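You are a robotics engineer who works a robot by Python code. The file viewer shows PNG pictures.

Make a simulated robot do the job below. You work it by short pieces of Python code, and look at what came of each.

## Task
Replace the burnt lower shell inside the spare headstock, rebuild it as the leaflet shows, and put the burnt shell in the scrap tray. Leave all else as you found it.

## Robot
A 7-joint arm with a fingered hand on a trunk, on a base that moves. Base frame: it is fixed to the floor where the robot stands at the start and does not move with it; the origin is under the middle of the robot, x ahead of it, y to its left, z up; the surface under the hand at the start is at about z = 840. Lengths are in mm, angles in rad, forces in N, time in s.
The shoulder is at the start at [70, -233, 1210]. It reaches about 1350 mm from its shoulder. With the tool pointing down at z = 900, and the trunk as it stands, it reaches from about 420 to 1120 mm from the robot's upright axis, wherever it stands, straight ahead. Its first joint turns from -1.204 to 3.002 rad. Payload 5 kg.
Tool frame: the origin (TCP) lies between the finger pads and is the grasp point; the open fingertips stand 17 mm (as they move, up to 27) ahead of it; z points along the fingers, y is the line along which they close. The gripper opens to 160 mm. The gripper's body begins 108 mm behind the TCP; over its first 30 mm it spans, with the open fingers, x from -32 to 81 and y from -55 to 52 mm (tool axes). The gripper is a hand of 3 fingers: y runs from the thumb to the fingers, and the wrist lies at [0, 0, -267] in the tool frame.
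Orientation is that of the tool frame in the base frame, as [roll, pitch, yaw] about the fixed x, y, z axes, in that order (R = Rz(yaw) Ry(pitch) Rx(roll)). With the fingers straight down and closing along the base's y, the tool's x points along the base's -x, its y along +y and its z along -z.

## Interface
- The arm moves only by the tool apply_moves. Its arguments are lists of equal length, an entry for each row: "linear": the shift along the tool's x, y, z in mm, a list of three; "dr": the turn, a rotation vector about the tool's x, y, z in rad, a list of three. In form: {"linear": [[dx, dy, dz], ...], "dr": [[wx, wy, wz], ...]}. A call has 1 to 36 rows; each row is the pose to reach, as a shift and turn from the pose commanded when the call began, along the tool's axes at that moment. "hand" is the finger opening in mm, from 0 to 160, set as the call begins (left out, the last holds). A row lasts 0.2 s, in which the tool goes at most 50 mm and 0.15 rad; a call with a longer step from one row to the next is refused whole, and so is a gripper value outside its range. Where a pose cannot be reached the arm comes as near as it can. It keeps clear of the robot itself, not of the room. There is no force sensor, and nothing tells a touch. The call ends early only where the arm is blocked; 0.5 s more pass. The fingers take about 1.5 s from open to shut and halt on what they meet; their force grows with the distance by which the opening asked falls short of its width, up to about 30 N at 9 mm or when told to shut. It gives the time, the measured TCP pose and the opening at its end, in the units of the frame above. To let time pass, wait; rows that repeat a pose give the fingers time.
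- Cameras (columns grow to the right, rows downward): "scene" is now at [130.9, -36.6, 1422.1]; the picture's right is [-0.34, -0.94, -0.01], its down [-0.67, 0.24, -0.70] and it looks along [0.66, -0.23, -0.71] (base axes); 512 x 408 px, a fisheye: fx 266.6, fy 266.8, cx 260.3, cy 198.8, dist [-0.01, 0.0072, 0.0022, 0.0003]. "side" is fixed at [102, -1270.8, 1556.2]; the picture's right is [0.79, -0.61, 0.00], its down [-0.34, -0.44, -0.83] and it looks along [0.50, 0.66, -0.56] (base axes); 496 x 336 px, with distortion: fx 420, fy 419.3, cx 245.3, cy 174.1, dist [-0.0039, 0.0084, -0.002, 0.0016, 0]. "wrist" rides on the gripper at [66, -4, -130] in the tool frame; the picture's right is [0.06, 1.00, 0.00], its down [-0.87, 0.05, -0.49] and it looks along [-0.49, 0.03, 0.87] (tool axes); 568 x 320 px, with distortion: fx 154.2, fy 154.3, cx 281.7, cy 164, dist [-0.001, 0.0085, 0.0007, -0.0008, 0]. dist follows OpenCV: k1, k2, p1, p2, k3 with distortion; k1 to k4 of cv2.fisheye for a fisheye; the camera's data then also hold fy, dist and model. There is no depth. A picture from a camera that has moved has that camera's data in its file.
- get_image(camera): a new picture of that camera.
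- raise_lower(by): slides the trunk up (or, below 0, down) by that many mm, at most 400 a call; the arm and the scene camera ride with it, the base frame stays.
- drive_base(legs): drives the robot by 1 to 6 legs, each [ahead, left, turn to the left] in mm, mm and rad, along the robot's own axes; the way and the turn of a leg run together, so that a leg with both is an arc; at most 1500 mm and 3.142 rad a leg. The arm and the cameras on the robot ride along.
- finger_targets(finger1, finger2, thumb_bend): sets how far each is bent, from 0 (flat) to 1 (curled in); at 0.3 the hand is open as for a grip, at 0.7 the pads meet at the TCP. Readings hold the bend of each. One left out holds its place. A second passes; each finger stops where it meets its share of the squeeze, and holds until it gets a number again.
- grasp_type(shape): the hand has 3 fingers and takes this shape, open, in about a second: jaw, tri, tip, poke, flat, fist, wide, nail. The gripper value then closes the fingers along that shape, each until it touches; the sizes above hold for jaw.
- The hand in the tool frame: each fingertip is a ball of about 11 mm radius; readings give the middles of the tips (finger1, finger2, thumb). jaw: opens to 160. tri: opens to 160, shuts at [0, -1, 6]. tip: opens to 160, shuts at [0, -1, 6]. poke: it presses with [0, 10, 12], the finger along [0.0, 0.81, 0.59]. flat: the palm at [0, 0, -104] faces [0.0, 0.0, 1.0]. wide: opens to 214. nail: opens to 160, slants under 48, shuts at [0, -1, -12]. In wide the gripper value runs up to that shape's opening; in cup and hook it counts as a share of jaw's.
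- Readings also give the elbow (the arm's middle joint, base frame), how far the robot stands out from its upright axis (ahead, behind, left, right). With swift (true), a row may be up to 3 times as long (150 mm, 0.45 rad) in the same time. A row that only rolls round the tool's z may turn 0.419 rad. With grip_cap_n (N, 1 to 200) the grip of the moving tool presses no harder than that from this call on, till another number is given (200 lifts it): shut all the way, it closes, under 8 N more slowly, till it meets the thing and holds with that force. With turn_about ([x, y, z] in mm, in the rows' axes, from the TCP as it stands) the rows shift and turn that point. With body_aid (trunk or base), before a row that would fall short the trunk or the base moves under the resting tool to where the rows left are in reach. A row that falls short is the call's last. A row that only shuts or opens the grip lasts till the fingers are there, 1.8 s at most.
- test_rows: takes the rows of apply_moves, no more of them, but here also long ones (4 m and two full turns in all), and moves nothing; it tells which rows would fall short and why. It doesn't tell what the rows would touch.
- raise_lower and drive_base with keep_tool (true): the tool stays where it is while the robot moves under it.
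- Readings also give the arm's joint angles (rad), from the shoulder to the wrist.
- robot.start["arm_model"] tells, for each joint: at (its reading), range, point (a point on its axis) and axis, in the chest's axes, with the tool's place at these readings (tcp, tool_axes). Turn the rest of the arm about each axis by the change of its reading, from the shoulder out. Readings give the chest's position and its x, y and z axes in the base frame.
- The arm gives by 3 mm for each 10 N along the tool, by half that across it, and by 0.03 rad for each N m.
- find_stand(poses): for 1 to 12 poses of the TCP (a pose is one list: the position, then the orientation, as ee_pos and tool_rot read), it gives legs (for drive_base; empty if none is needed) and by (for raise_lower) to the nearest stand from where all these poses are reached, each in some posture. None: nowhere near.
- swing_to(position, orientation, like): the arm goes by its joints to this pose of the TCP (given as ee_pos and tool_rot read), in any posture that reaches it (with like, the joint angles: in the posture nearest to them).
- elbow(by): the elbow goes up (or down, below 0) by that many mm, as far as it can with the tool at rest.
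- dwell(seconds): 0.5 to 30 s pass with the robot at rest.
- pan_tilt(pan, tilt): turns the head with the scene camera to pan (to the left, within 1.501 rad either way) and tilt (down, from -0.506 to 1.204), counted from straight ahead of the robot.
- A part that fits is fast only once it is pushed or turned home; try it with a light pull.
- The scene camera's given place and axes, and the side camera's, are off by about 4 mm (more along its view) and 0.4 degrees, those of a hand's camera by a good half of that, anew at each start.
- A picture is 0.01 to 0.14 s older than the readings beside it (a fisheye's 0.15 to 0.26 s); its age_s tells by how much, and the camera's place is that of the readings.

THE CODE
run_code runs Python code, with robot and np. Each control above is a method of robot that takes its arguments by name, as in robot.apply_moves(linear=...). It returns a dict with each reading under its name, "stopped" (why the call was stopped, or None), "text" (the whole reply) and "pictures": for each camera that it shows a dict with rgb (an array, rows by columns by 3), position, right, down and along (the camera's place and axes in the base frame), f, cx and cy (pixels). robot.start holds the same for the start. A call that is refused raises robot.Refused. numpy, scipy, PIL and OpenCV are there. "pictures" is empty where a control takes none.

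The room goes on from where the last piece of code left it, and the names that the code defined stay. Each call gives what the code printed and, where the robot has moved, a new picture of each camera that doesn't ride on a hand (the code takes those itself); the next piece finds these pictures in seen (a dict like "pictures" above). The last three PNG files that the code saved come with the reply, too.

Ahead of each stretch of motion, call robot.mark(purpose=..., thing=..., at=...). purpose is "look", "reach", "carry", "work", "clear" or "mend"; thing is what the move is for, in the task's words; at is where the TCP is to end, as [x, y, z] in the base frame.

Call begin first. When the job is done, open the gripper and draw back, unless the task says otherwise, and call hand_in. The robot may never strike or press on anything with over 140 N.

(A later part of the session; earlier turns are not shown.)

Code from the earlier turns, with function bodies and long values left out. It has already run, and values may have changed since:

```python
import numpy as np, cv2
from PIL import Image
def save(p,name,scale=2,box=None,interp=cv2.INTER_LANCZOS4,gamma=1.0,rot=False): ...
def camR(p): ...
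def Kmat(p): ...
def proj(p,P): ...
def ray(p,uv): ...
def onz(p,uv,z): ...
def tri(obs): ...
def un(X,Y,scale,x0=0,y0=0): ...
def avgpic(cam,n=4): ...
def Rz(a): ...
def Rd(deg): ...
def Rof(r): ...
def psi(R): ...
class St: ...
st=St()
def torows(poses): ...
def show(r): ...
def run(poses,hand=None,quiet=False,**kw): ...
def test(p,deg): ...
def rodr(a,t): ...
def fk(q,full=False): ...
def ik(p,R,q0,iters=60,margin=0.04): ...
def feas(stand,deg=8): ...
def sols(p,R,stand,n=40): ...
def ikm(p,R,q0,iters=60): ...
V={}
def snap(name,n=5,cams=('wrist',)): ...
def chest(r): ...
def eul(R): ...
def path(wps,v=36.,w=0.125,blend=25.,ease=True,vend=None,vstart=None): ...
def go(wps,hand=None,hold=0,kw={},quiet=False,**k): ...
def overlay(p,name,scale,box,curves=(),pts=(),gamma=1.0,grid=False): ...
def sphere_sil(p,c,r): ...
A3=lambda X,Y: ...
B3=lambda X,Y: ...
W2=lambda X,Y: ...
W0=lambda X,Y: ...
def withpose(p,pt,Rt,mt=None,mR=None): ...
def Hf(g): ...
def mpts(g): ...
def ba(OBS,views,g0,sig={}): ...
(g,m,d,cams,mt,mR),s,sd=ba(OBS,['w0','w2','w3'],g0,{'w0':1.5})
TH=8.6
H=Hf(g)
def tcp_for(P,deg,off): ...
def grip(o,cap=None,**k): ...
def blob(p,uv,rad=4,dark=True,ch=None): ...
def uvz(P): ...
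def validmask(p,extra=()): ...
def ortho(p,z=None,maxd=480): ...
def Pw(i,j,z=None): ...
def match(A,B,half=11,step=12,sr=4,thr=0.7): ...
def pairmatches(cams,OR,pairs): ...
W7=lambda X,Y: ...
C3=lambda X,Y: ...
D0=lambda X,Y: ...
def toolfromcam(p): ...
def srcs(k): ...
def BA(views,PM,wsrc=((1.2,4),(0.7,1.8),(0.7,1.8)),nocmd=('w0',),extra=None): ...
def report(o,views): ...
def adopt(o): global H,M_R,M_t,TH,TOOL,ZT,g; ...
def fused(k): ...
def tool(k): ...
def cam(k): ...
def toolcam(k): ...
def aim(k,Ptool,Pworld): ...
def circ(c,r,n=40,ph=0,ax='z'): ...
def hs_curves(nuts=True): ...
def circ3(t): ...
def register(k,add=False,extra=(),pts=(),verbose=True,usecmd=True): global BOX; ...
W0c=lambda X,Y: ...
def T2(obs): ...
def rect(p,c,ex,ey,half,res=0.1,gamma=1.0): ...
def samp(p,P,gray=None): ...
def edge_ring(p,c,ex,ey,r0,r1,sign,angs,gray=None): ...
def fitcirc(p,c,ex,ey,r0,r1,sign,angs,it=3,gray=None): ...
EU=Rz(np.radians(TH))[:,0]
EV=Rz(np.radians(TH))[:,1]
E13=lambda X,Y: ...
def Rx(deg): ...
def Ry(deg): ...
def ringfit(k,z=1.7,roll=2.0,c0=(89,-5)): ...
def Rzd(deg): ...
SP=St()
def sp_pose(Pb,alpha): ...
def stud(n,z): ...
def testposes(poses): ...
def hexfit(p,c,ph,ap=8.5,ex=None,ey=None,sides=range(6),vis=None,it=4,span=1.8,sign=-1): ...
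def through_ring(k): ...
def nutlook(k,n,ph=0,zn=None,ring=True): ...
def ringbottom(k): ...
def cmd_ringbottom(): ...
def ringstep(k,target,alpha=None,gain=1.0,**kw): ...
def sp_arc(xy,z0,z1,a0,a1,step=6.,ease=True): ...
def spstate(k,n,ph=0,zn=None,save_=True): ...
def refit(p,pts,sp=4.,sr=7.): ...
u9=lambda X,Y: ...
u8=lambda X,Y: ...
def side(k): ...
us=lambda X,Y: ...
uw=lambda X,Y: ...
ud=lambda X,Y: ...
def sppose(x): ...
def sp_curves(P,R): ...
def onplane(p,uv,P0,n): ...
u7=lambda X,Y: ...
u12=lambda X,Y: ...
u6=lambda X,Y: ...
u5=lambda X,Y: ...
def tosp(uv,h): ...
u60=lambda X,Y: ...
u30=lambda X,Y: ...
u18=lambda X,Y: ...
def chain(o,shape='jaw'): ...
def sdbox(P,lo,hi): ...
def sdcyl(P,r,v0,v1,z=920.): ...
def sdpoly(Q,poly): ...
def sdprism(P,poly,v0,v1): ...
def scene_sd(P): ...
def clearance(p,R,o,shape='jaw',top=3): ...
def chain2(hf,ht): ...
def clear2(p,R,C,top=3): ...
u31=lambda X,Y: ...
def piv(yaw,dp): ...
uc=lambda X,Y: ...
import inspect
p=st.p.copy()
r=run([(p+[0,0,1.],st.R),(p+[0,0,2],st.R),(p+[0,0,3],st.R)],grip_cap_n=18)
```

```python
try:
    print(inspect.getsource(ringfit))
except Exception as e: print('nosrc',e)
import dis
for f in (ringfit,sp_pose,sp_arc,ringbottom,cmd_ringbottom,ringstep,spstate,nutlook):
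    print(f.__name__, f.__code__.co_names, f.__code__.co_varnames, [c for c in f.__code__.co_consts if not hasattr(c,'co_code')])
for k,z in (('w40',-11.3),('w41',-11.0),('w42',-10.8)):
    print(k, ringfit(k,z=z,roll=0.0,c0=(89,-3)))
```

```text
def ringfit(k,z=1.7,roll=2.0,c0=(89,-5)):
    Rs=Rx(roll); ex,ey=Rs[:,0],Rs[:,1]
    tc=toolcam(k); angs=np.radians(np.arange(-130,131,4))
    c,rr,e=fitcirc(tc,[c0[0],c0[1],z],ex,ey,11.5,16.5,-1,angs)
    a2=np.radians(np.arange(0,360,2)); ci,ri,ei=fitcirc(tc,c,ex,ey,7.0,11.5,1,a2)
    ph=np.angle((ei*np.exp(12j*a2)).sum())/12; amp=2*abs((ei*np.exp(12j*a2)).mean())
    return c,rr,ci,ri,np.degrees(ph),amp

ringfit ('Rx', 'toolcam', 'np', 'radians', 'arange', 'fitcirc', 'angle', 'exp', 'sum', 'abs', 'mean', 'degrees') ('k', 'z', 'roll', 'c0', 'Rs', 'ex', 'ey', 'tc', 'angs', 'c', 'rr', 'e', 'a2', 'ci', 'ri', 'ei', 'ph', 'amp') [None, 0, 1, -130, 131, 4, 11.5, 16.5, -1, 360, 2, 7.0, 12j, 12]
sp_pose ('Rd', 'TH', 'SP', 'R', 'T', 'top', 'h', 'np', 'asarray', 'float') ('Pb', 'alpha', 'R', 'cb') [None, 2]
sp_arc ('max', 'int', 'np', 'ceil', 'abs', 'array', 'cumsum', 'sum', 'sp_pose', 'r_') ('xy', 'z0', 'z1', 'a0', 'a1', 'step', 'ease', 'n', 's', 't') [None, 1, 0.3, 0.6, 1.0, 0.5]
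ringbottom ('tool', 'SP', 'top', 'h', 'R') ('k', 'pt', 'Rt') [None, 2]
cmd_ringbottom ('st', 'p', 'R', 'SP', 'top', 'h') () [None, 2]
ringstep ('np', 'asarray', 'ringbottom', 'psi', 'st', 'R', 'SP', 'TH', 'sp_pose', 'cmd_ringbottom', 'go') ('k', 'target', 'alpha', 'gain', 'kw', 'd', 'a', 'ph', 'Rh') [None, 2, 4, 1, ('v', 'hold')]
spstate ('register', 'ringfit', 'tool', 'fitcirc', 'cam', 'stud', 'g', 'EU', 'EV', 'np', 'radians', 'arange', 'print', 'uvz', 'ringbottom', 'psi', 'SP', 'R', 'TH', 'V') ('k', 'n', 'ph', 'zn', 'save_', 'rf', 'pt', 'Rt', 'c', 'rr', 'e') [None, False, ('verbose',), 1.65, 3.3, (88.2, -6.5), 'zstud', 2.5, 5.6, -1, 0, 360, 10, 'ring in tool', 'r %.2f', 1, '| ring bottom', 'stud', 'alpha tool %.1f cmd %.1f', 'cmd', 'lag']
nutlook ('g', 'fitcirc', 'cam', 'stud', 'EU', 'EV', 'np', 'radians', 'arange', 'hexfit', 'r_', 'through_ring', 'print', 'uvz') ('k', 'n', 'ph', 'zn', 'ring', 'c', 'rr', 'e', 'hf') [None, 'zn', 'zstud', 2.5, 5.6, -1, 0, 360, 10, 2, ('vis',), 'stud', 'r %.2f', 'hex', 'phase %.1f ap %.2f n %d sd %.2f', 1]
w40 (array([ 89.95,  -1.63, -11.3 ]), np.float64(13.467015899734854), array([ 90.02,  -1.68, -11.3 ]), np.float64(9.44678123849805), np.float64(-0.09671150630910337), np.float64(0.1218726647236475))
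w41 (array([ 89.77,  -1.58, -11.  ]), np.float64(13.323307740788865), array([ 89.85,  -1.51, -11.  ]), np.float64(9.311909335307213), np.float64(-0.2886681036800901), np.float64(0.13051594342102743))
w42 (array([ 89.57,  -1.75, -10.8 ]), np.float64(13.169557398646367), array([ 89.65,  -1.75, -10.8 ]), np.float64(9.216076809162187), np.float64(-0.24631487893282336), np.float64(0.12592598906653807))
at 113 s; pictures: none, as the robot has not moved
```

```python
for k in ('w40','w41','w42'):
    for z in (-11.5,-10.5,-9,-8,-7):
        o=ringfit(k,z=z,roll=0.0,c0=(90,-2)); print(k,z,o[0].round(2),'%.2f %.2f ph %.1f'%(o[1],o[3],o[4]))
```

```text
w40 -11.5 [ 89.91  -1.63 -11.5 ] 13.44 9.43 ph -0.1
w40 -10.5 [ 90.1   -1.63 -10.5 ] 13.56 9.51 ph -0.1
w40 -9 [90.39 -1.61 -9.  ] 13.73 9.63 ph -0.1
w40 -8 [90.58 -1.6  -8.  ] 13.84 9.71 ph -0.1
w40 -7 [90.77 -1.6  -7.  ] 13.95 9.79 ph -0.1
w41 -11.5 [ 89.67  -1.59 -11.5 ] 13.27 9.27 ph -0.3
w41 -10.5 [ 89.86  -1.58 -10.5 ] 13.38 9.35 ph -0.3
w41 -9 [90.15 -1.57 -9.  ] 13.54 9.47 ph -0.3
w41 -8 [90.34 -1.56 -8.  ] 13.66 9.54 ph -0.3
w41 -7 [90.53 -1.55 -7.  ] 13.77 9.62 ph -0.3
w42 -11.5 [ 89.44  -1.76 -11.5 ] 13.09 9.16 ph -0.2
w42 -10.5 [ 89.63  -1.75 -10.5 ] 13.20 9.24 ph -0.2
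w42 -9 [89.91 -1.74 -9.  ] 13.37 9.35 ph -0.2
w42 -8 [90.1  -1.73 -8.  ] 13.48 9.43 ph -0.2
w42 -7 [90.29 -1.72 -7.  ] 13.58 9.51 ph -0.2
at 113 s; pictures: none, as the robot has not moved
```

```python
p=st.p.copy()
robot.mark(purpose="carry",thing="spanner",at=list(map(float,p+[0,0,4])))
r=run([(p+[0,0,i*0.8],st.R) for i in range(1,6)],grip_cap_n=28)
snap('w43',4,cams=('wrist','side')); register('w43')
print(tool('w43')[0])
for z in (-9,-8,-7,-6,-5):
    o=ringfit('w43',z=z,roll=0.0,c0=(90,-2)); print(z,o[0].round(2),'%.2f %.2f ph %.1f'%(o[1],o[3],o[4]))
a=np.hstack([cv2.resize(V[k]['rgb'][0:250,235:335],None,fx=4,fy=4,interpolation=cv2.INTER_LANCZOS4) for k in ('w40','w42','w43')])
Image.fromarray(a).save('a.png')
save(V['w43_side'],'c.png',8,(170,150,270,215))
```

```text
t 114.9 stop None pos [ 640.1 -439.8  855.5] psi 112.68 err [ 0.53  0.39 -1.3 ] rot mrad [0.5 4.1 3.6] open 6.8 tips [[14.6, 13.9, -10.8], [-14.9, 14.0, -10.9], [-0.5, -19.2, -12.4]] q [ 1.53  0.83 -2.11  1.63 -1.01 -0.07 -1.18]
w43 matches 96 corr [-0.38  0.36  0.07 -0.21  1.19  1.46] res px 0.36 actual-cmd [-0.8   0.21 -0.9 ] [-1.   4.2  5.4]
[ 638.77 -439.98  855.9 ]
-9 [90.   -1.57 -9.  ] 13.46 9.44 ph -1.1
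-8 [90.19 -1.57 -8.  ] 13.57 9.51 ph -1.1
-7 [90.38 -1.56 -7.  ] 13.68 9.59 ph -1.1
-6 [90.57 -1.55 -6.  ] 13.79 9.67 ph -1.1
-5 [90.76 -1.54 -5.  ] 13.90 9.75 ph -1.1
at 115 s; pictures: scene, side, a.png, c.png
```

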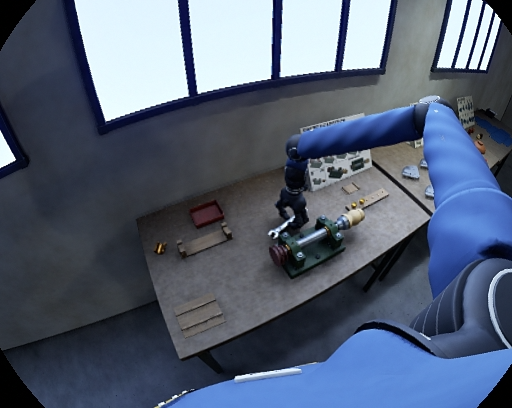

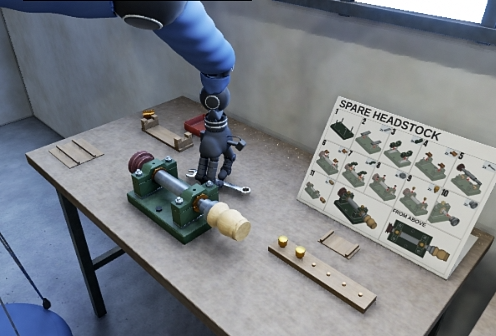

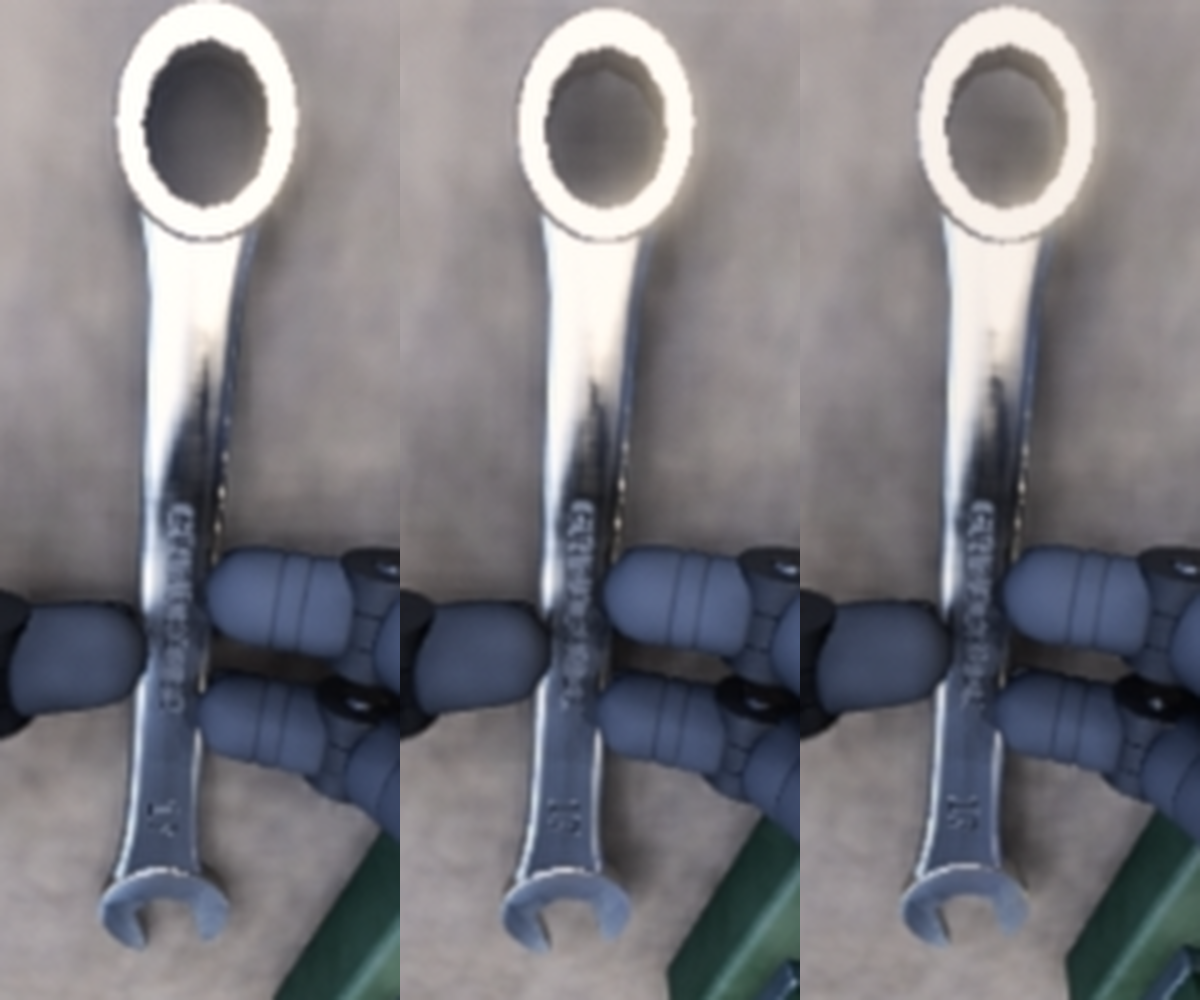

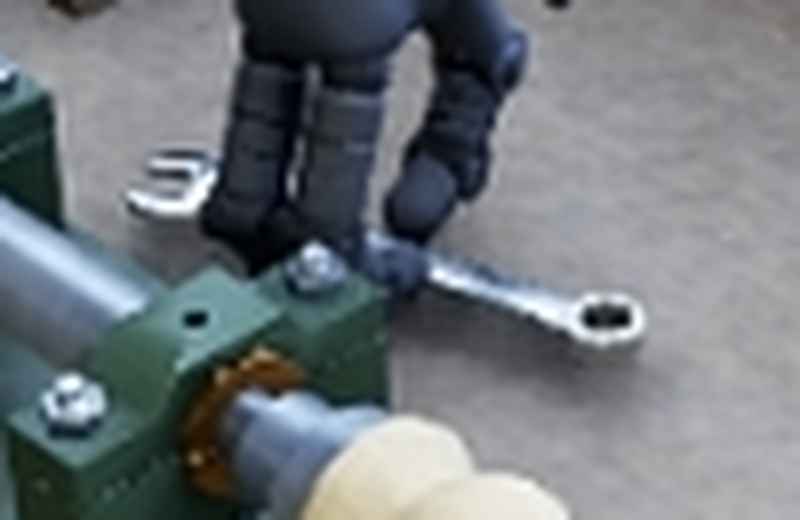

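```python
SP.R=Ry(-0.4); SP.top=np.array([90.0,-1.57,-9.0]); print(SP.R)
def spclear(n,a,zb=941):
    p,R=sp_pose(stud(n,zb),a)
    c=clearance(p,R,10,'nail',2)
    # shank points
    S=np.array([(x,y,8,0.) for x in np.arange(-15,-205,-6) for y in ((-8,8) if x>-170 else (-12,19))]); S[:,:3]=SP.top+S[:,:3]@SP.R.T
    return c[0],clear2(p,R,S,1)[0][:2]
for n,al in (('N2',(-60,-30,0,60,75,90,100)),('N1',(90,105,120,180,200,210,230)),('N3',(105,120,180,200,210,230))):
    for a in al: print(n,a,spclear(n,a))
```

```text
[[ 1.   -0.   -0.01]
 [ 0.    1.   -0.  ]
 [ 0.01  0.    1.  ]]
N2 -60 ((40.9, 'spindle', [0.0, -41.0, -21.0]), (7.2, 'cap1'))
N2 -30 ((52.2, 'cap1', [15.0, 16.0, -12.0]), (7.2, 'cap1'))
N2 0 ((53.2, 'cap1', [15.0, 16.0, -12.0]), (7.3, 'cap1'))
N2 60 ((16.8, 'pulley', [15.0, 42.0, -17.0]), (7.2, 'cap1'))
N2 75 ((3.5, 'pulley', [15.0, 42.0, -17.0]), (7.2, 'cap1'))
N2 90 ((-7.7, 'pulley', [15.0, 42.0, -17.0]), (7.2, 'cap1'))
N2 100 ((-12.3, 'pulley', [15.0, 26.0, -14.0]), (-1.5, 'pulley'))
N1 90 ((7.0, 'pulley', [0.0, -41.0, -21.0]), (7.2, 'cap1'))
N1 105 ((18.0, 'pulley', [0.0, -41.0, -21.0]), (7.2, 'cap1'))
N1 120 ((31.2, 'pulley', [0.0, -41.0, -21.0]), (7.2, 'cap1'))
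N1 180 ((53.2, 'cap1', [15.0, 16.0, -12.0]), (7.3, 'cap1'))
N1 200 ((48.8, 'cap1', [15.0, 16.0, -12.0]), (7.2, 'cap1'))
N1 210 ((47.6, 'cap1', [15.0, 16.0, -12.0]), (7.2, 'cap1'))
N1 230 ((43.0, 'cap2', [-15.0, 42.0, -17.0]), (7.2, 'cap1'))
N3 105 ((22.4, 'spindle', [0.0, -41.0, -21.0]), (7.2, 'cap2'))
N3 120 ((40.9, 'spindle', [0.0, -41.0, -21.0]), (7.2, 'cap2'))
N3 180 ((53.2, 'cap2', [15.0, 16.0, -12.0]), (7.3, 'cap2'))
N3 200 ((48.8, 'cap2', [15.0, 16.0, -12.0]), (7.2, 'cap2'))
N3 210 ((47.7, 'cap2', [15.0, 16.0, -12.0]), (7.2, 'cap2'))
N3 230 ((31.2, 'chuck', [15.0, 42.0, -17.0]), (7.2, 'cap2'))
at 115 s; pictures: none, as the robot has not moved
```

```python
ph,Rh=sp_pose(stud('N2',955.5),-30)
p1=st.p.copy(); p1[2]=975; p1[:2]+=(ph[:2]-p1[:2])*0.1
p2=ph+[0,0,22]
robot.mark(purpose="carry",thing="spanner to the far rear nut",at=list(map(float,ph)))
ps=path([(p1,TH+70),(p2,TH-22),(ph,Rh)],v=30,w=0.13,blend=30)
# check
for p,R in ps:
    S=np.array([(x,y,11,0.) for x in np.arange(13,-205,-6) for y in (-13,13)]); S[:,:3]=SP.top+S[:,:3]@SP.R.T
    c=min(clearance(p,R,10,'nail',1)[0][0],clear2(p,R,S,1)[0][0])
    if c<12: print(uvz(p),c)
print(len(ps),testposes(ps))
r=run(ps+[ps[-1]])
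snap('w44',4,cams=('wrist','side')); register('w44')
o=ringfit('w44',z=-9,roll=0,c0=(90,-1.6)); print(o)
c,hf=nutlook('w44','N2'); print('ringbottom',uvz(ringbottom('w44')))
save(V['w44'],'a.png',8,(240,0,335,80)); save(V['w44'],'b.png',2)
```

```text
[126.64  41.45 960.49] 11.7
[126.64  41.45 956.87] 10.2
21 every row is in reach
fingertips at the last pose, as now bent (base frame): [[602.0, -377.0, 968.0], [630.0, -388.0, 968.0], [604.0, -413.0, 969.0]]
t 119.5 stop None pos [ 610.8 -394.7  956.7] psi -21.18 err [-0.49  0.82 -0.17] rot mrad [2.6 2.2 6. ] open 6.2 tips [[14.6, 13.9, -10.8], [-14.9, 14.0, -10.9], [0.2, -18.0, -12.5]] q [ 1.51  0.9  -1.85  1.81 -1.26 -0.11  1.27]
w44 matches 85 corr [ 0.18  0.76  0.37 -0.1  -0.55  2.41] res px 0.21 actual-cmd [ 0.45  1.15 -0.17] [2.1 2.3 7. ]
(array([89.98, -1.4 , -9.  ]), np.float64(13.451028634635882), array([90.33, -1.28, -9.  ]), np.float64(9.270302205260405), np.float64(4.9134348854752306), np.float64(0.202457641160482))
N2 stud [ 49.11  84.8  951.17] r 4.00 hex (array([ 49.04,  84.84, 944.51]), 'phase 0.3 ap 8.12 n 20 sd 0.08')
ringbottom [ 48.27  85.58 955.59]
at 119 s; pictures: scene, side, a.png, b.png
```

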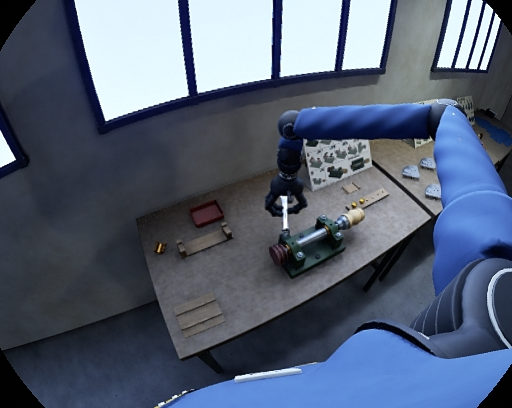

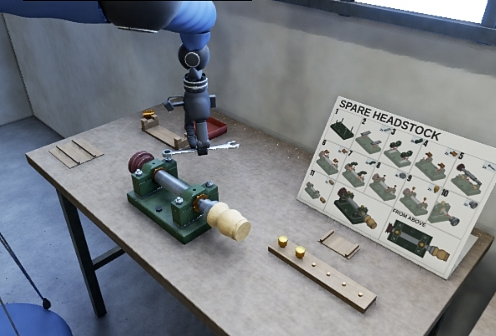

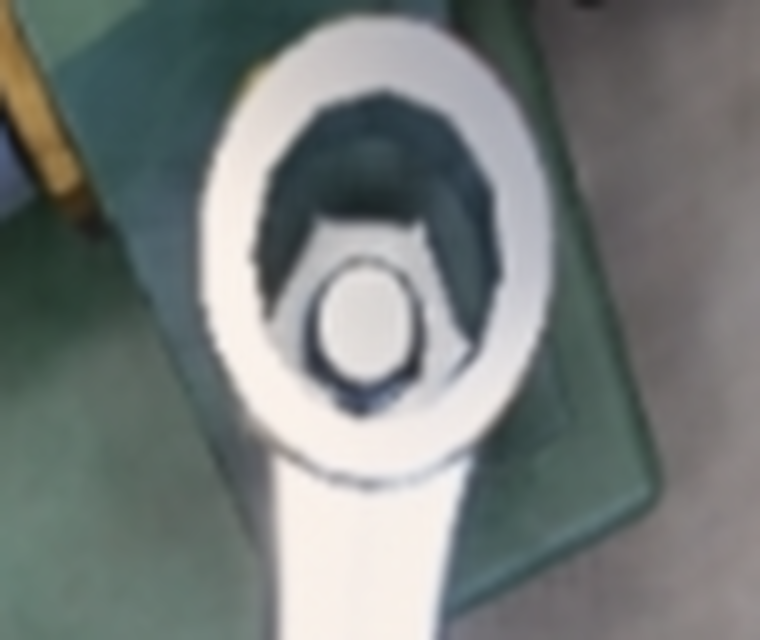

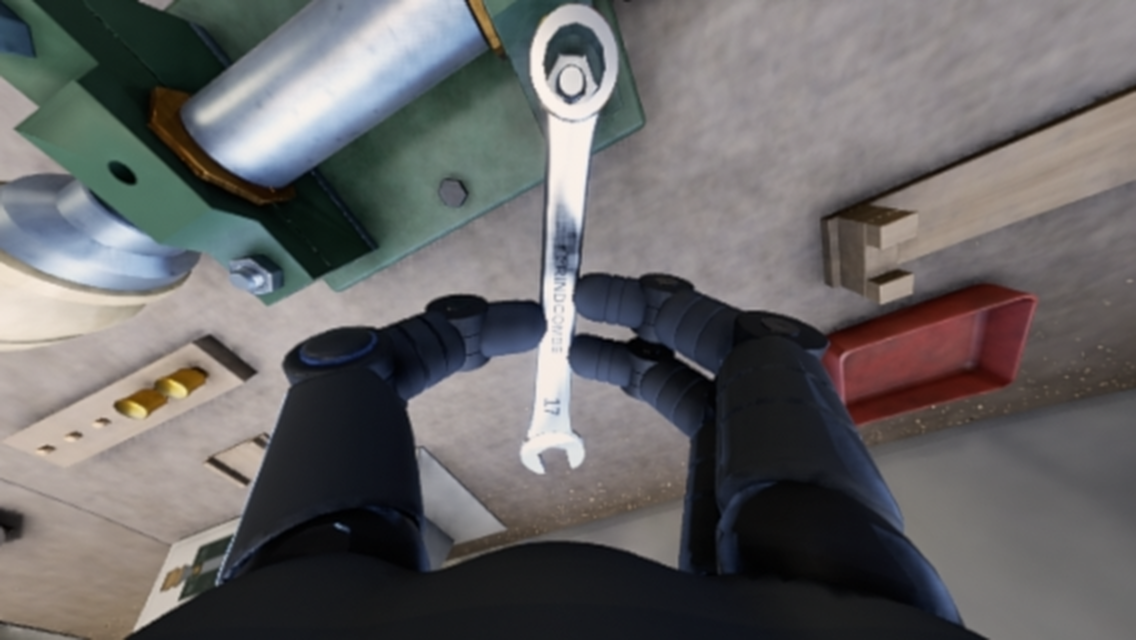

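```python
SP.top=np.array([89.98,-1.4,-9.0])
def sp_view(k,n,ph=0,zn=None,pic=True,n_=4):
    snap(k,n_,cams=('wrist','side')); register(k,verbose=False)
    o=ringfit(k,z=SP.top[2],roll=0,c0=SP.top[:2]); 
    c,hf=nutlook(k,n,ph,zn); pt,Rt=tool(k)
    rb=pt+Rt@(o[0]+SP.h*SP.R[:,2])
    print(k,'ring in tool',o[0].round(2),'r %.2f'%o[1],'ring bottom',uvz(rb).round(2),'d(stud-ring)',(uvz(c)-uvz(rb)).round(2),'alpha %.1f cmd %.1f'%(psi(Rt@SP.R)-TH,psi(st.R@SP.R)-TH),'lag',(pt-st.p).round(2))
    if pic: save(V[k],'a.png',8,(240,0,335,80))
    return c,rb
tgt=np.r_[c[:2],946.5]
robot.mark(purpose="work",thing="spanner ring onto the far rear nut",at=list(map(float,sp_pose(tgt,-30)[0])))
r=ringstep('w44',tgt,-30)
c,rb=sp_view('w45','N2')
```

```text
t 120.9 stop None pos [ 612.5 -397.6  946.4] psi -21.18 err [ 0.34 -1.28 -1.38] rot mrad [2.6 2.2 6. ] open 6.2 tips [[14.6, 13.9, -10.8], [-14.9, 14.0, -10.9], [0.2, -18.0, -12.5]] q [ 1.5   0.9  -1.85  1.8  -1.25 -0.12  1.26]
N2 stud [ 49.09  85.12 951.17] r 4.01 hex (array([ 49.25,  85.52, 944.51]), 'phase 0.2 ap 8.55 n 9 sd 0.05')
w45 ring in tool [89.94 -1.42 -9.  ] r 13.46 ring bottom [ 48.41  83.89 945.66] d(stud-ring) [0.68 1.23 5.51] alpha -29.7 cmd -30.0 lag [-0.21 -0.01 -0.97]
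at 122 s; pictures: scene, side, a.png
```

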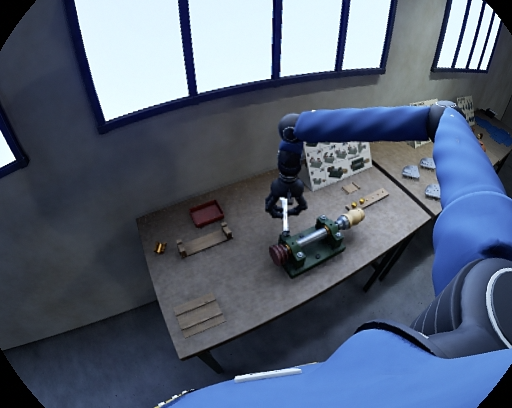

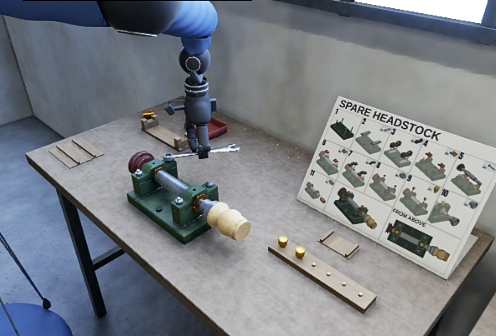

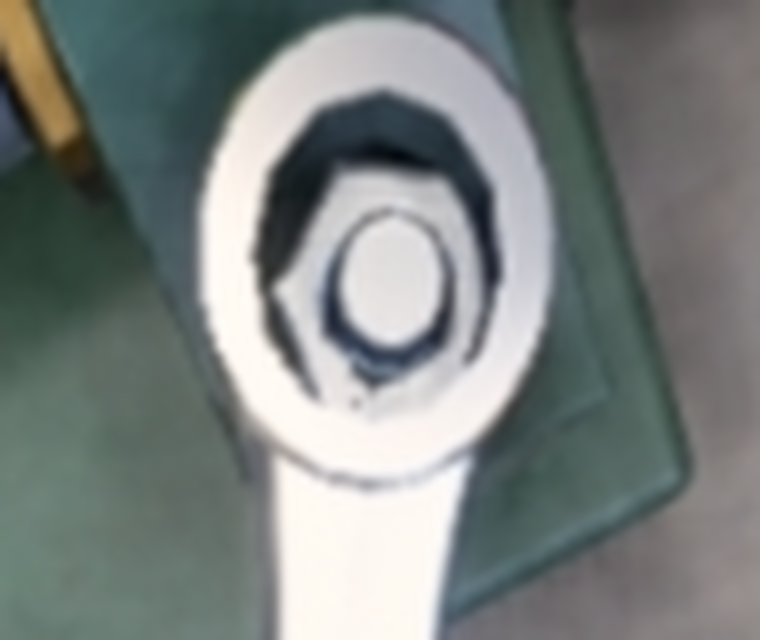

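```python
d=np.r_[c[:2]-rb[:2],0]
r=run([(st.p+d*0.6,st.R),(st.p+d,st.R)])
c,rb=sp_view('w46','N2')
```

```text
t 122.5 stop None pos [ 612.3 -395.4  948.4] psi -21.18 err [-0.35 -0.4   0.62] rot mrad [2.6 2.2 6. ] open 6.2 tips [[14.6, 13.9, -10.8], [-14.9, 14.0, -10.9], [0.2, -18.0, -12.5]] q [ 1.5   0.89 -1.85  1.8  -1.25 -0.12  1.26]
N2 stud [ 48.93  84.93 951.17] r 4.00 hex None
w46 ring in tool [89.94 -1.4  -9.  ] r 13.46 ring bottom [ 48.94  85.4  946.61] d(stud-ring) [-0.01 -0.48  4.55] alpha -29.7 cmd -30.0 lag [-0.39  0.27 -0.01]
at 122 s; pictures: scene, side, a.png
```

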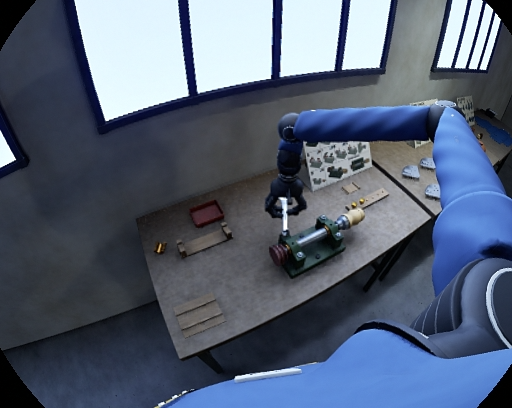

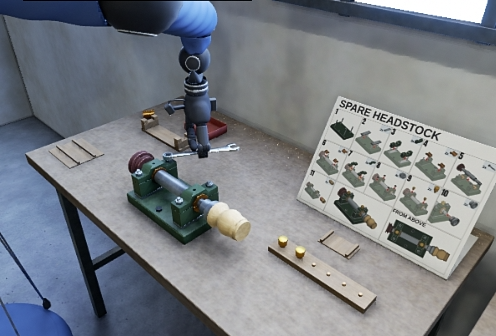

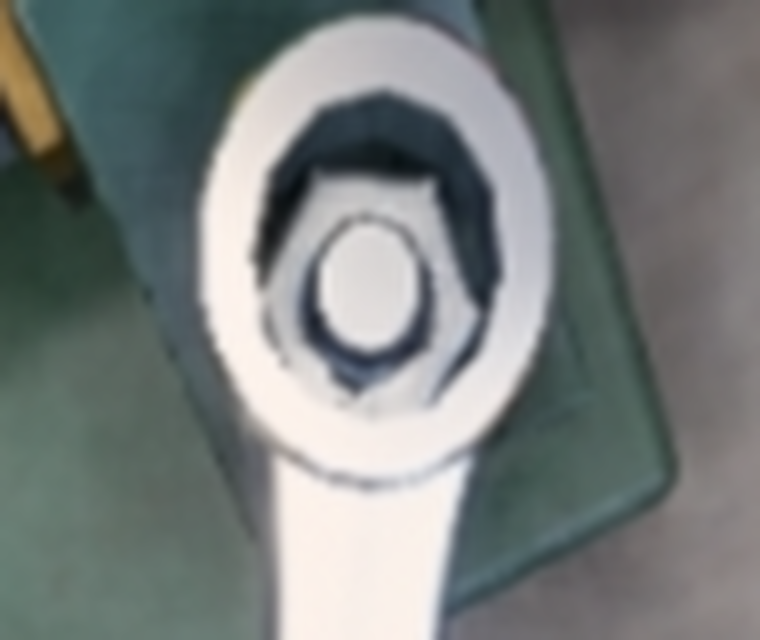

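```python
p=st.p+np.array([0,0,941.6-rb[2]])+0.2*EU
r=go([(p,st.R)],v=2.5,hold=1)
c,rb=sp_view('w47','N2')
```

```text
t 124.1 stop None pos [ 612.8 -395.2  944.1] psi -21.64 err [-0.05 -0.23  1.33] rot mrad [ 6.5  3.9 -2. ] open 6.2 tips [[14.6, 13.9, -10.8], [-14.9, 14.0, -10.9], [0.2, -18.0, -12.5]] q [ 1.49  0.89 -1.85  1.79 -1.25 -0.11  1.26]
N2 stud [ 48.86  84.8  951.17] r 4.02 hex None
w47 ring in tool [90.22 -1.46 -9.  ] r 13.78 ring bottom [ 49.5   85.85 942.69] d(stud-ring) [-0.65 -1.04  8.48] alpha -30.1 cmd -30.0 lag [-0.02  0.16  0.64]
at 124 s; pictures: scene, side, a.png
```

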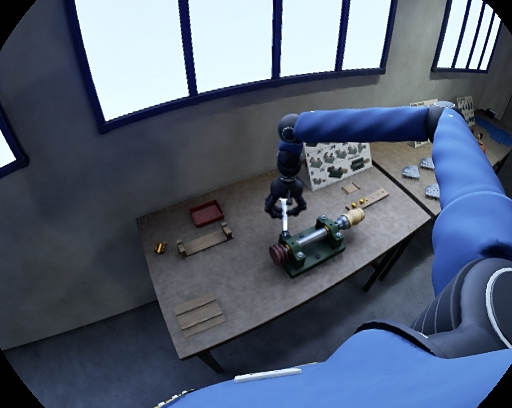

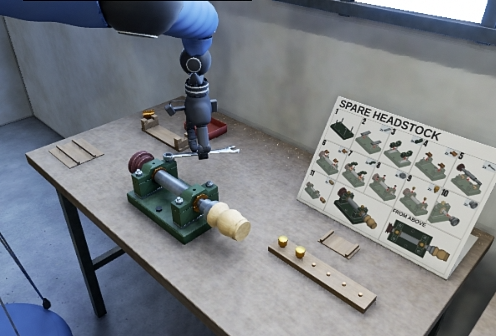

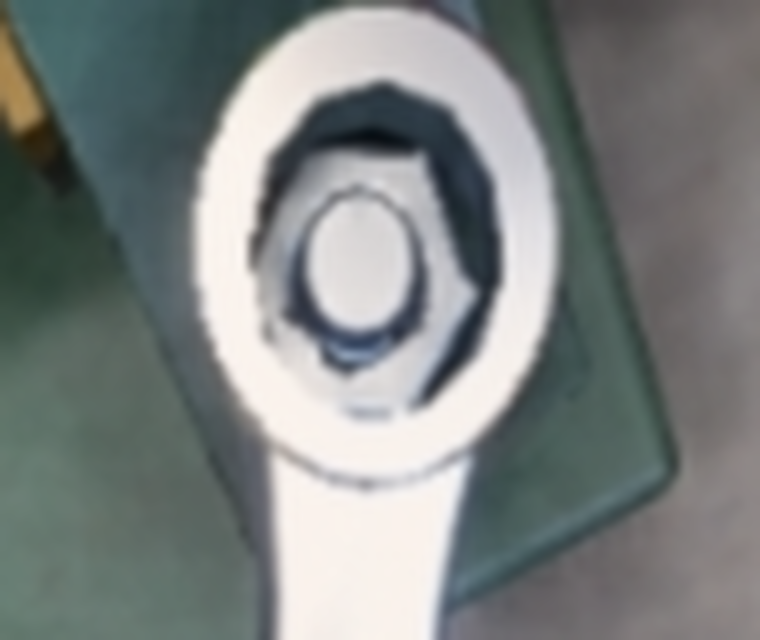

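```python
def ringz(k,r0=13.46):
    z=SP.top[2]
    for i in range(3):
        o=ringfit(k,z=z,roll=0,c0=(90+0.19*(z+9),SP.top[1])); z=z+(r0-o[1])/0.113
    o=ringfit(k,z=z,roll=0,c0=o[0][:2]); return o[0]
def sp_view(k,n,ph=0,zn=None,pic=True,n_=4,new=True):
    if new: snap(k,n_,cams=('wrist','side')); register(k,verbose=False)
    t=ringz(k); pt,Rt=tool(k)
    c,rr,e=fitcirc(cam(k),stud(n,g['zstud']),EU,EV,2.5,5.6,-1,np.radians(np.arange(0,360,10)))
    pit=np.degrees((t[2]+9)/90); Rs=Ry(-0.4-pit)
    rb=pt+Rt@(t+SP.h*Rs[:,2])
    print(k,'ring in tool',t.round(2),'ring bottom',uvz(rb).round(2),'stud',uvz(c).round(2),'r %.2f'%rr,'d',(uvz(c)-uvz(rb))[:2].round(2),'alpha %.1f cmd %.1f'%(psi(Rt@SP.R)-TH,psi(st.R@SP.R)-TH),'lag',(pt-st.p).round(2))
    if pic: save(V[k],'a.png',8,(240,0,335,80))
    return c,rb
c,rb=sp_view('w47','N2',new=False)
d=np.r_[c[:2]-rb[:2],0]
r=run([(st.p+d*0.5,st.R),(st.p+d,st.R),(st.p+d,st.R)])
c,rb=sp_view('w48','N2')
```

```text
w47 ring in tool [ 89.68  -1.49 -11.8 ] ring bottom [ 49.69  85.7  945.49] stud [ 48.86  84.8  951.17] r 4.02 d [-0.83 -0.89] alpha -30.1 cmd -30.0 lag [-0.02  0.16  0.64]
t 125.0 stop None pos [ 612.  -396.8  944.3] psi -21.75 err [-0.16 -0.82  1.53] rot mrad [ 6.5  3.9 -4. ] open 6.2 tips [[14.6, 13.9, -10.8], [-14.9, 14.0, -10.9], [0.2, -18.0, -12.5]] q [ 1.49  0.89 -1.85  1.79 -1.25 -0.11  1.26]
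w48 ring in tool [ 89.71  -1.09 -11.63] ring bottom [ 49.7   85.52 945.54] stud [ 48.93  84.9  951.17] r 4.00 d [-0.77 -0.62] alpha -30.2 cmd -30.0 lag [0.52 0.47 0.87]
at 125 s; pictures: scene, side, a.png
```

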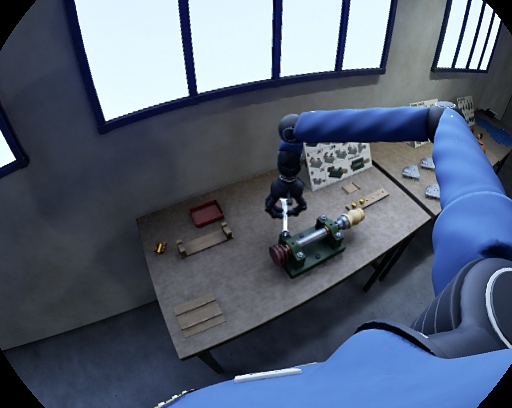

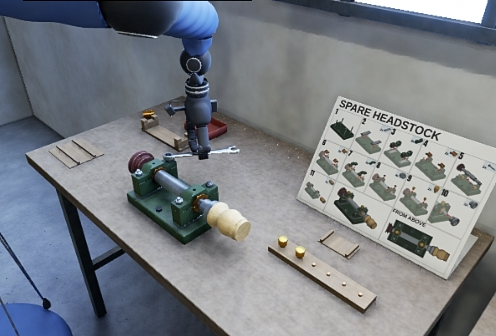

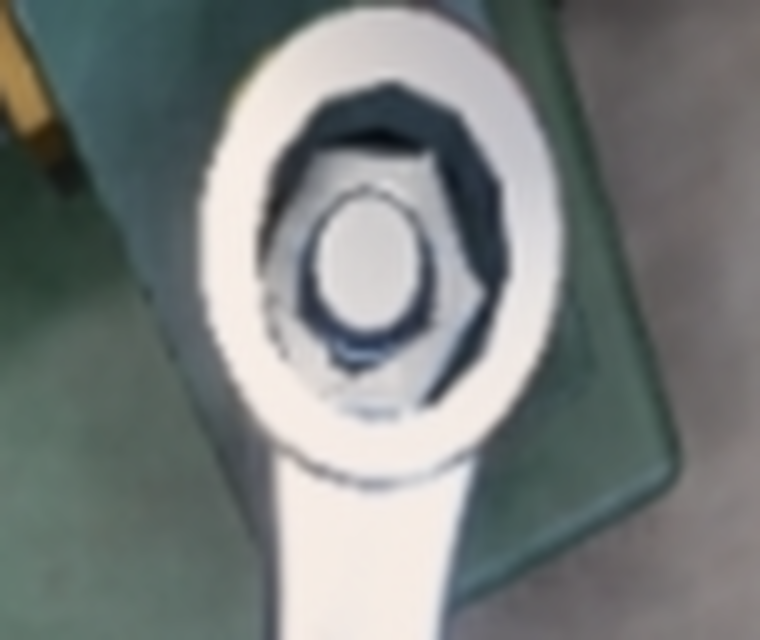

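```python
d=np.r_[(c[:2]-rb[:2])*0.6,1.2]
r=run([(st.p+d*0.5,st.R),(st.p+d,st.R),(st.p+d,st.R)])
c,rb=sp_view('w49','N2')
```

```text
t 126.0 stop None pos [ 612.  -396.3  944.4] psi -21.69 err [0.24 0.11 0.43] rot mrad [ 5.9  5.2 -3. ] open 6.2 tips [[14.6, 13.9, -10.8], [-14.9, 14.0, -10.9], [0.2, -18.0, -12.5]] q [ 1.49  0.89 -1.85  1.79 -1.25 -0.11  1.27]
w49 ring in tool [ 89.73  -1.06 -11.27] ring bottom [ 49.76  85.4  945.75] stud [ 49.03  84.85 951.17] r 4.02 d [-0.73 -0.55] alpha -30.2 cmd -30.0 lag [0.96 0.77 0.29]
at 127 s; pictures: scene, side, a.png
```

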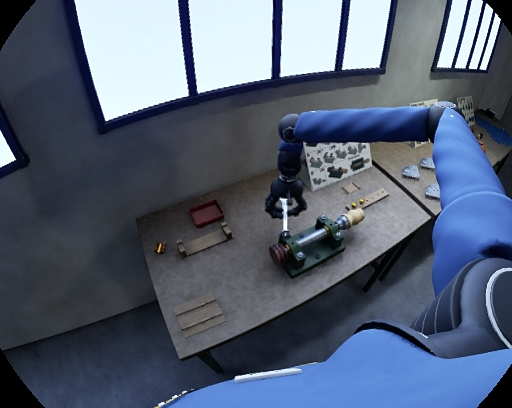

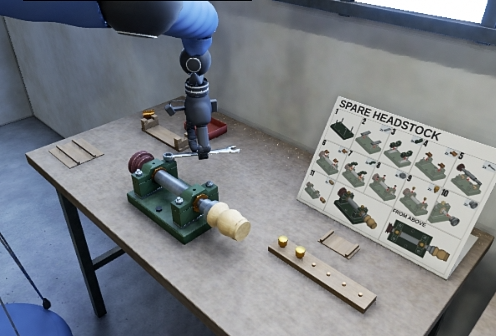

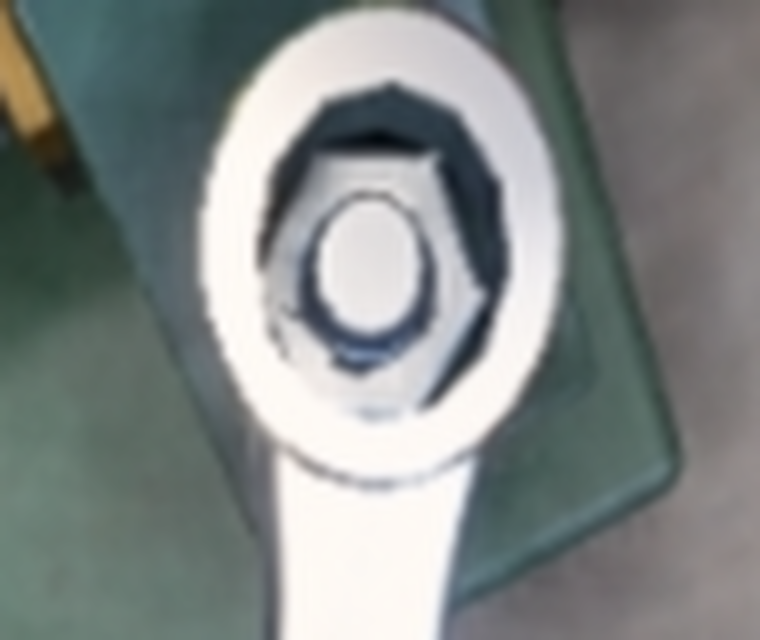

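```python
print('cmd ring',uvz(cmd_ringbottom()))
d=np.r_[(c[:2]-rb[:2]),0]; d=d/np.linalg.norm(d)*1.4; d[2]=-0.5
r=run([(st.p+d*0.4,st.R),(st.p+d*0.8,st.R),(st.p+d,st.R),(st.p+d,st.R)])
c,rb=sp_view('w50','N2'); print('cmd ring',uvz(cmd_ringbottom()))
```

```text
cmd ring [ 48.4   84.25 942.6 ]
t 128.1 stop None pos [ 611.7 -395.7  944.8] psi -21.98 err [0.92 1.71 1.33] rot mrad [ 7.1  2.6 -8.1] open 6.2 tips [[14.6, 13.9, -10.8], [-14.9, 14.0, -10.9], [0.2, -18.0, -12.5]] q [ 1.49  0.9  -1.85  1.8  -1.25 -0.12  1.27]
w50 ring in tool [ 89.74  -0.41 -11.36] ring bottom [ 49.4   85.51 945.46] stud [ 48.87  84.93 951.17] r 4.01 d [-0.53 -0.58] alpha -30.4 cmd -30.0 lag [1.2  0.83 0.49]
cmd ring [ 47.28  83.41 942.1 ]
at 129 s; pictures: scene, side, a.png
```

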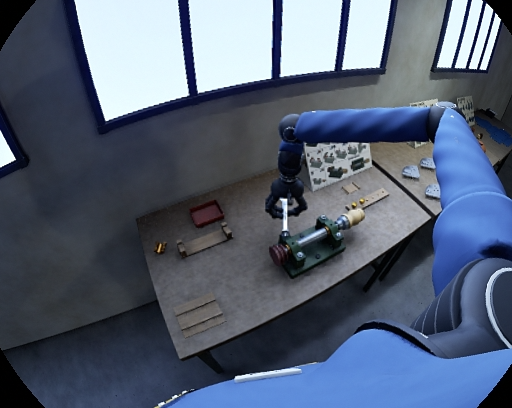

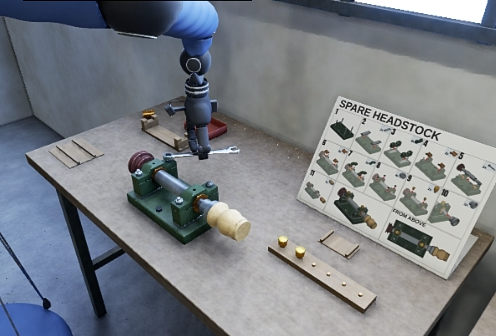

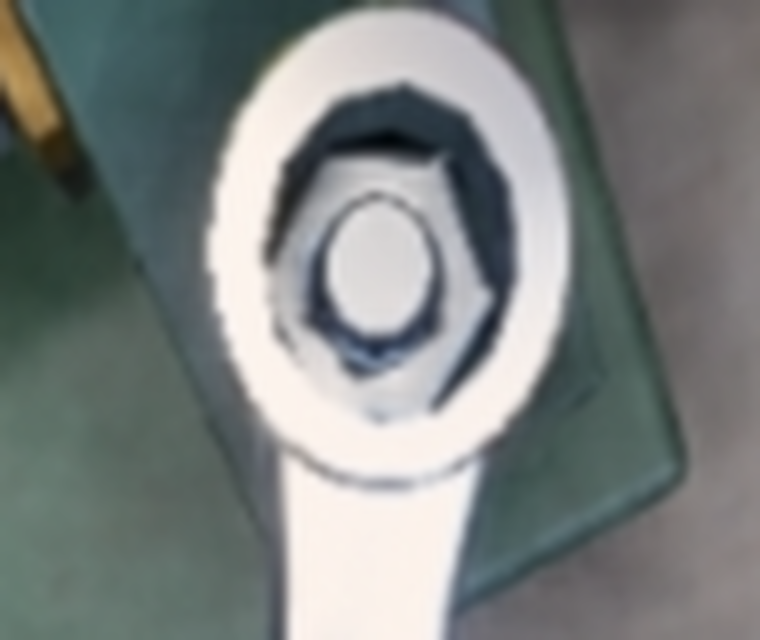

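```python
ims=[]
for k in ('w43','w44','w46','w50'):
    t=ringz(k); tc=toolcam(k)
    im=rect(tc,t+[0,0,11],np.array([0,1.,0]),np.array([1.,0,0]),14,0.06,gamma=0.8)
    im=np.ascontiguousarray(im); n=im.shape[0]//2
    cv2.circle(im,(n,n),int(9.45/0.06),(255,0,0),1,cv2.LINE_AA); cv2.drawMarker(im,(n,n),(255,0,0),cv2.MARKER_CROSS,12,1)
    ims.append(im)
Image.fromarray(np.vstack([np.hstack(ims[:2]),np.hstack(ims[2:])])).save('a.png')
a=np.hstack([cv2.resize(V[k]['rgb'][120:250,245:320],None,fx=6,fy=6,interpolation=cv2.INTER_LANCZOS4) for k in ('w40','w44','w50')])
Image.fromarray(a).save('b.png')
save(V['w50_side'],'c.png',12,(150,135,245,175))
```

```text
at 129 s; pictures: a.png, b.png, c.png
```

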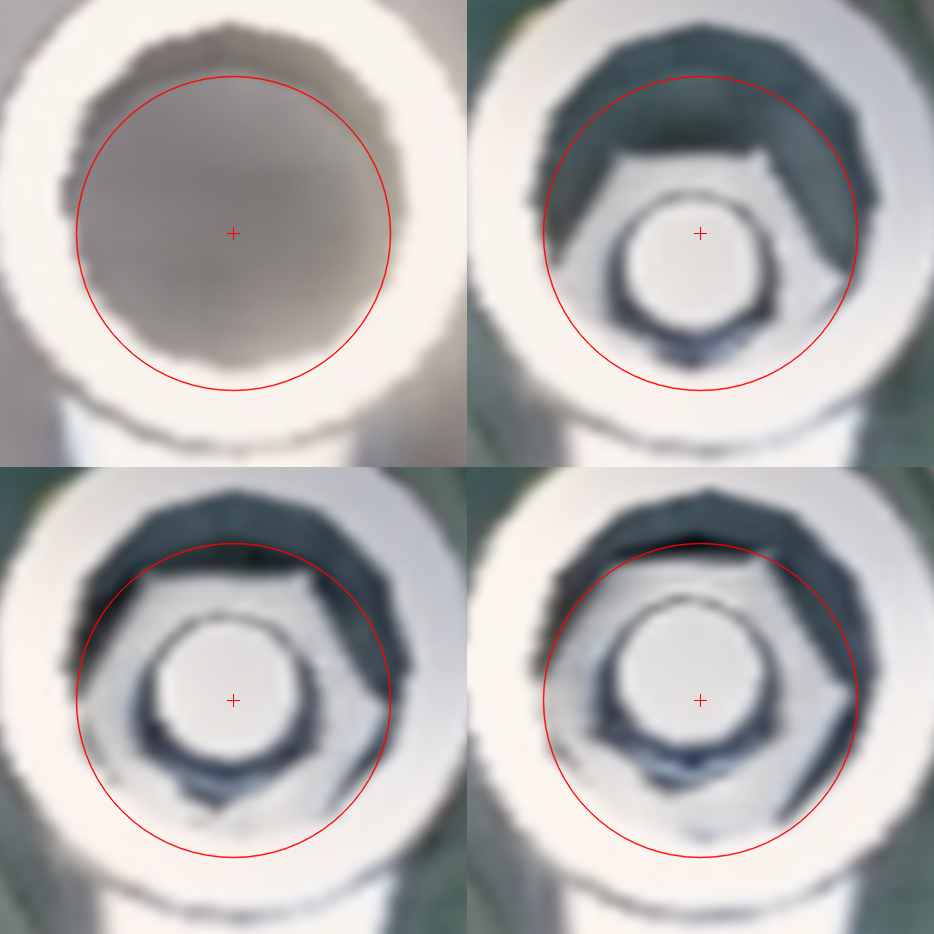

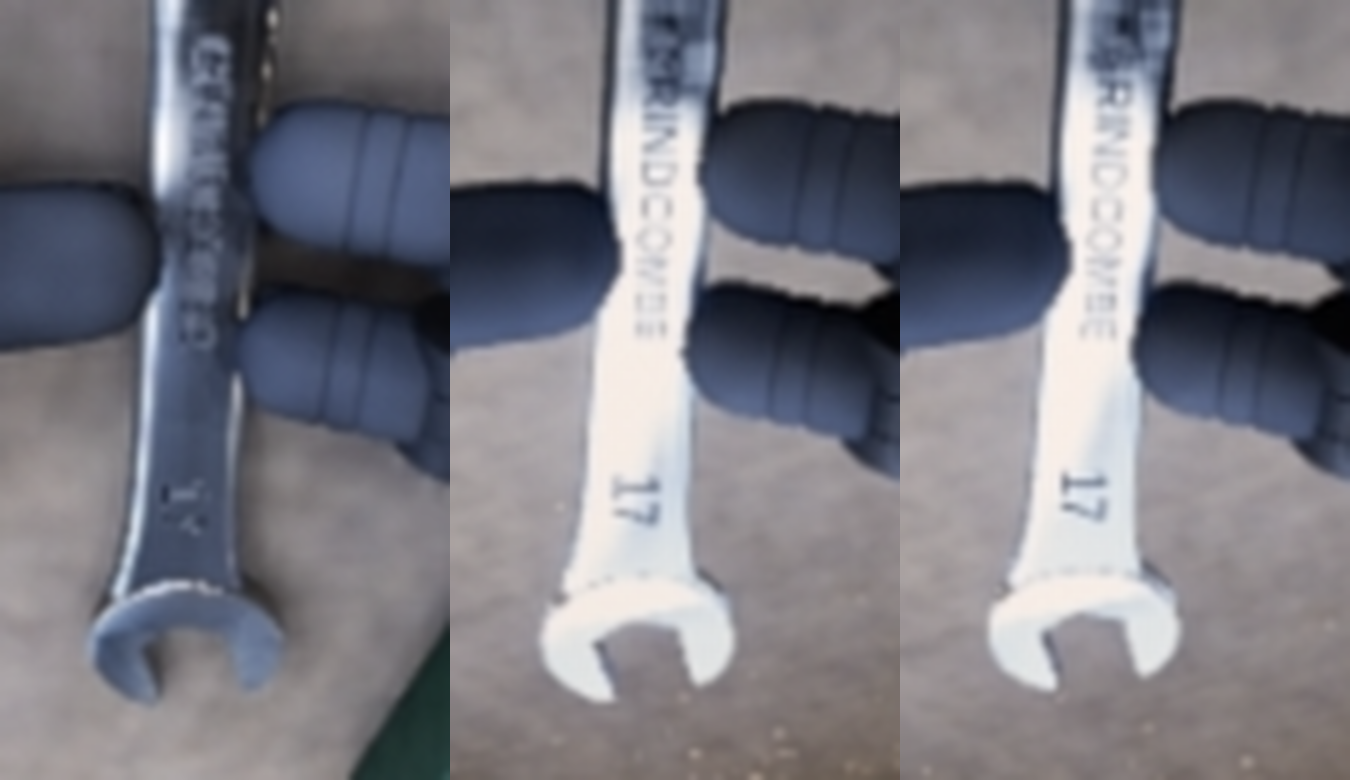

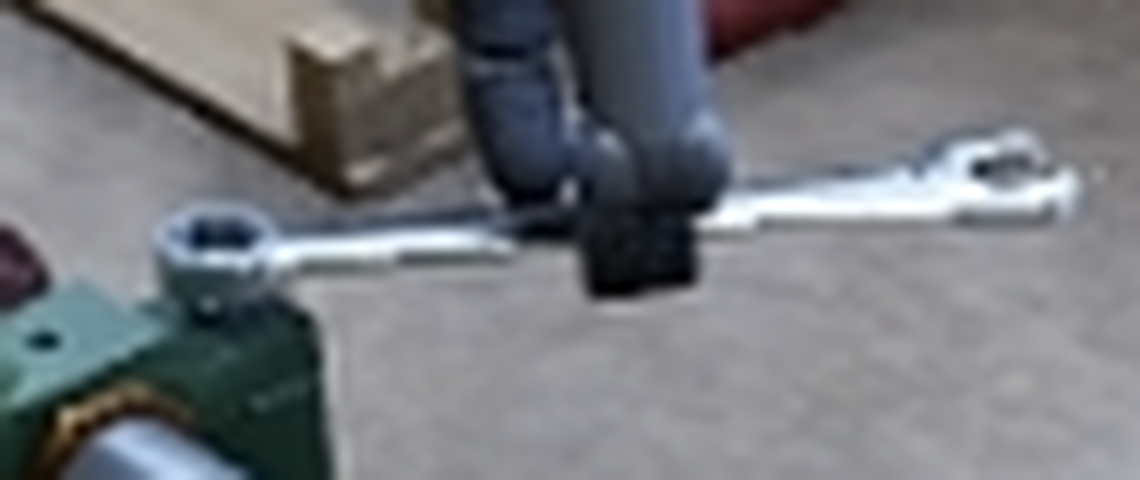

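```python
N2c=H(48.95,84.88,0)[:2]
robot.mark(purpose="mend",thing="spanner ring onto the far rear nut",at=list(map(float,sp_pose(np.r_[N2c,947],-60)[0])))
ps=[sp_pose(np.r_[(N2c+cmd_ringbottom()[:2])/2,944.5],-30),sp_pose(np.r_[N2c,947.5],-31)]+sp_arc(N2c,947.5,947.5,-31,-62,step=7,ease=False)+[sp_pose(np.r_[N2c,947.2],-61),sp_pose(np.r_[N2c,946.8],-60),sp_pose(np.r_[N2c,946.8],-60)]
r=run(ps)
c,rb=sp_view('w51','N2')
def ringrect(k,name='b.png'):
    t=ringz(k); tc=toolcam(k); Rs=Ry(-0.4-np.degrees((t[2]+9)/90))
    im=np.ascontiguousarray(rect(tc,t+11*Rs[:,2],np.array([0,1.,0]),np.array([1.,0,0]),14,0.05,gamma=0.9)); n=im.shape[0]//2
    cv2.circle(im,(n,n),int(9.8/0.05),(255,0,0),1,cv2.LINE_AA); cv2.drawMarker(im,(n,n),(255,0,0),cv2.MARKER_CROSS,12,1)
    Image.fromarray(im).save(name)
ringrect('w51')
```

```text
t 131.1 stop None pos [ 584.1 -433.2  948. ] psi -51.60 err [-1.    0.34 -0.17] rot mrad [-1.   1.3 -1.4] open 6.1 tips [[14.6, 13.9, -10.8], [-14.9, 14.0, -10.9], [0.2, -18.0, -12.5]] q [ 1.46  0.98 -1.81  1.84 -1.27 -0.14  1.75]
w51 ring in tool [ 89.8   -1.17 -10.04] ring bottom [ 48.38  84.38 947.64] stud [ 49.06  84.9  951.17] r 4.00 d [0.67 0.51] alpha -59.9 cmd -60.0 lag [-0.57 -0.56 -0.19]
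at 131 s; pictures: scene, side, a.png, b.png
```

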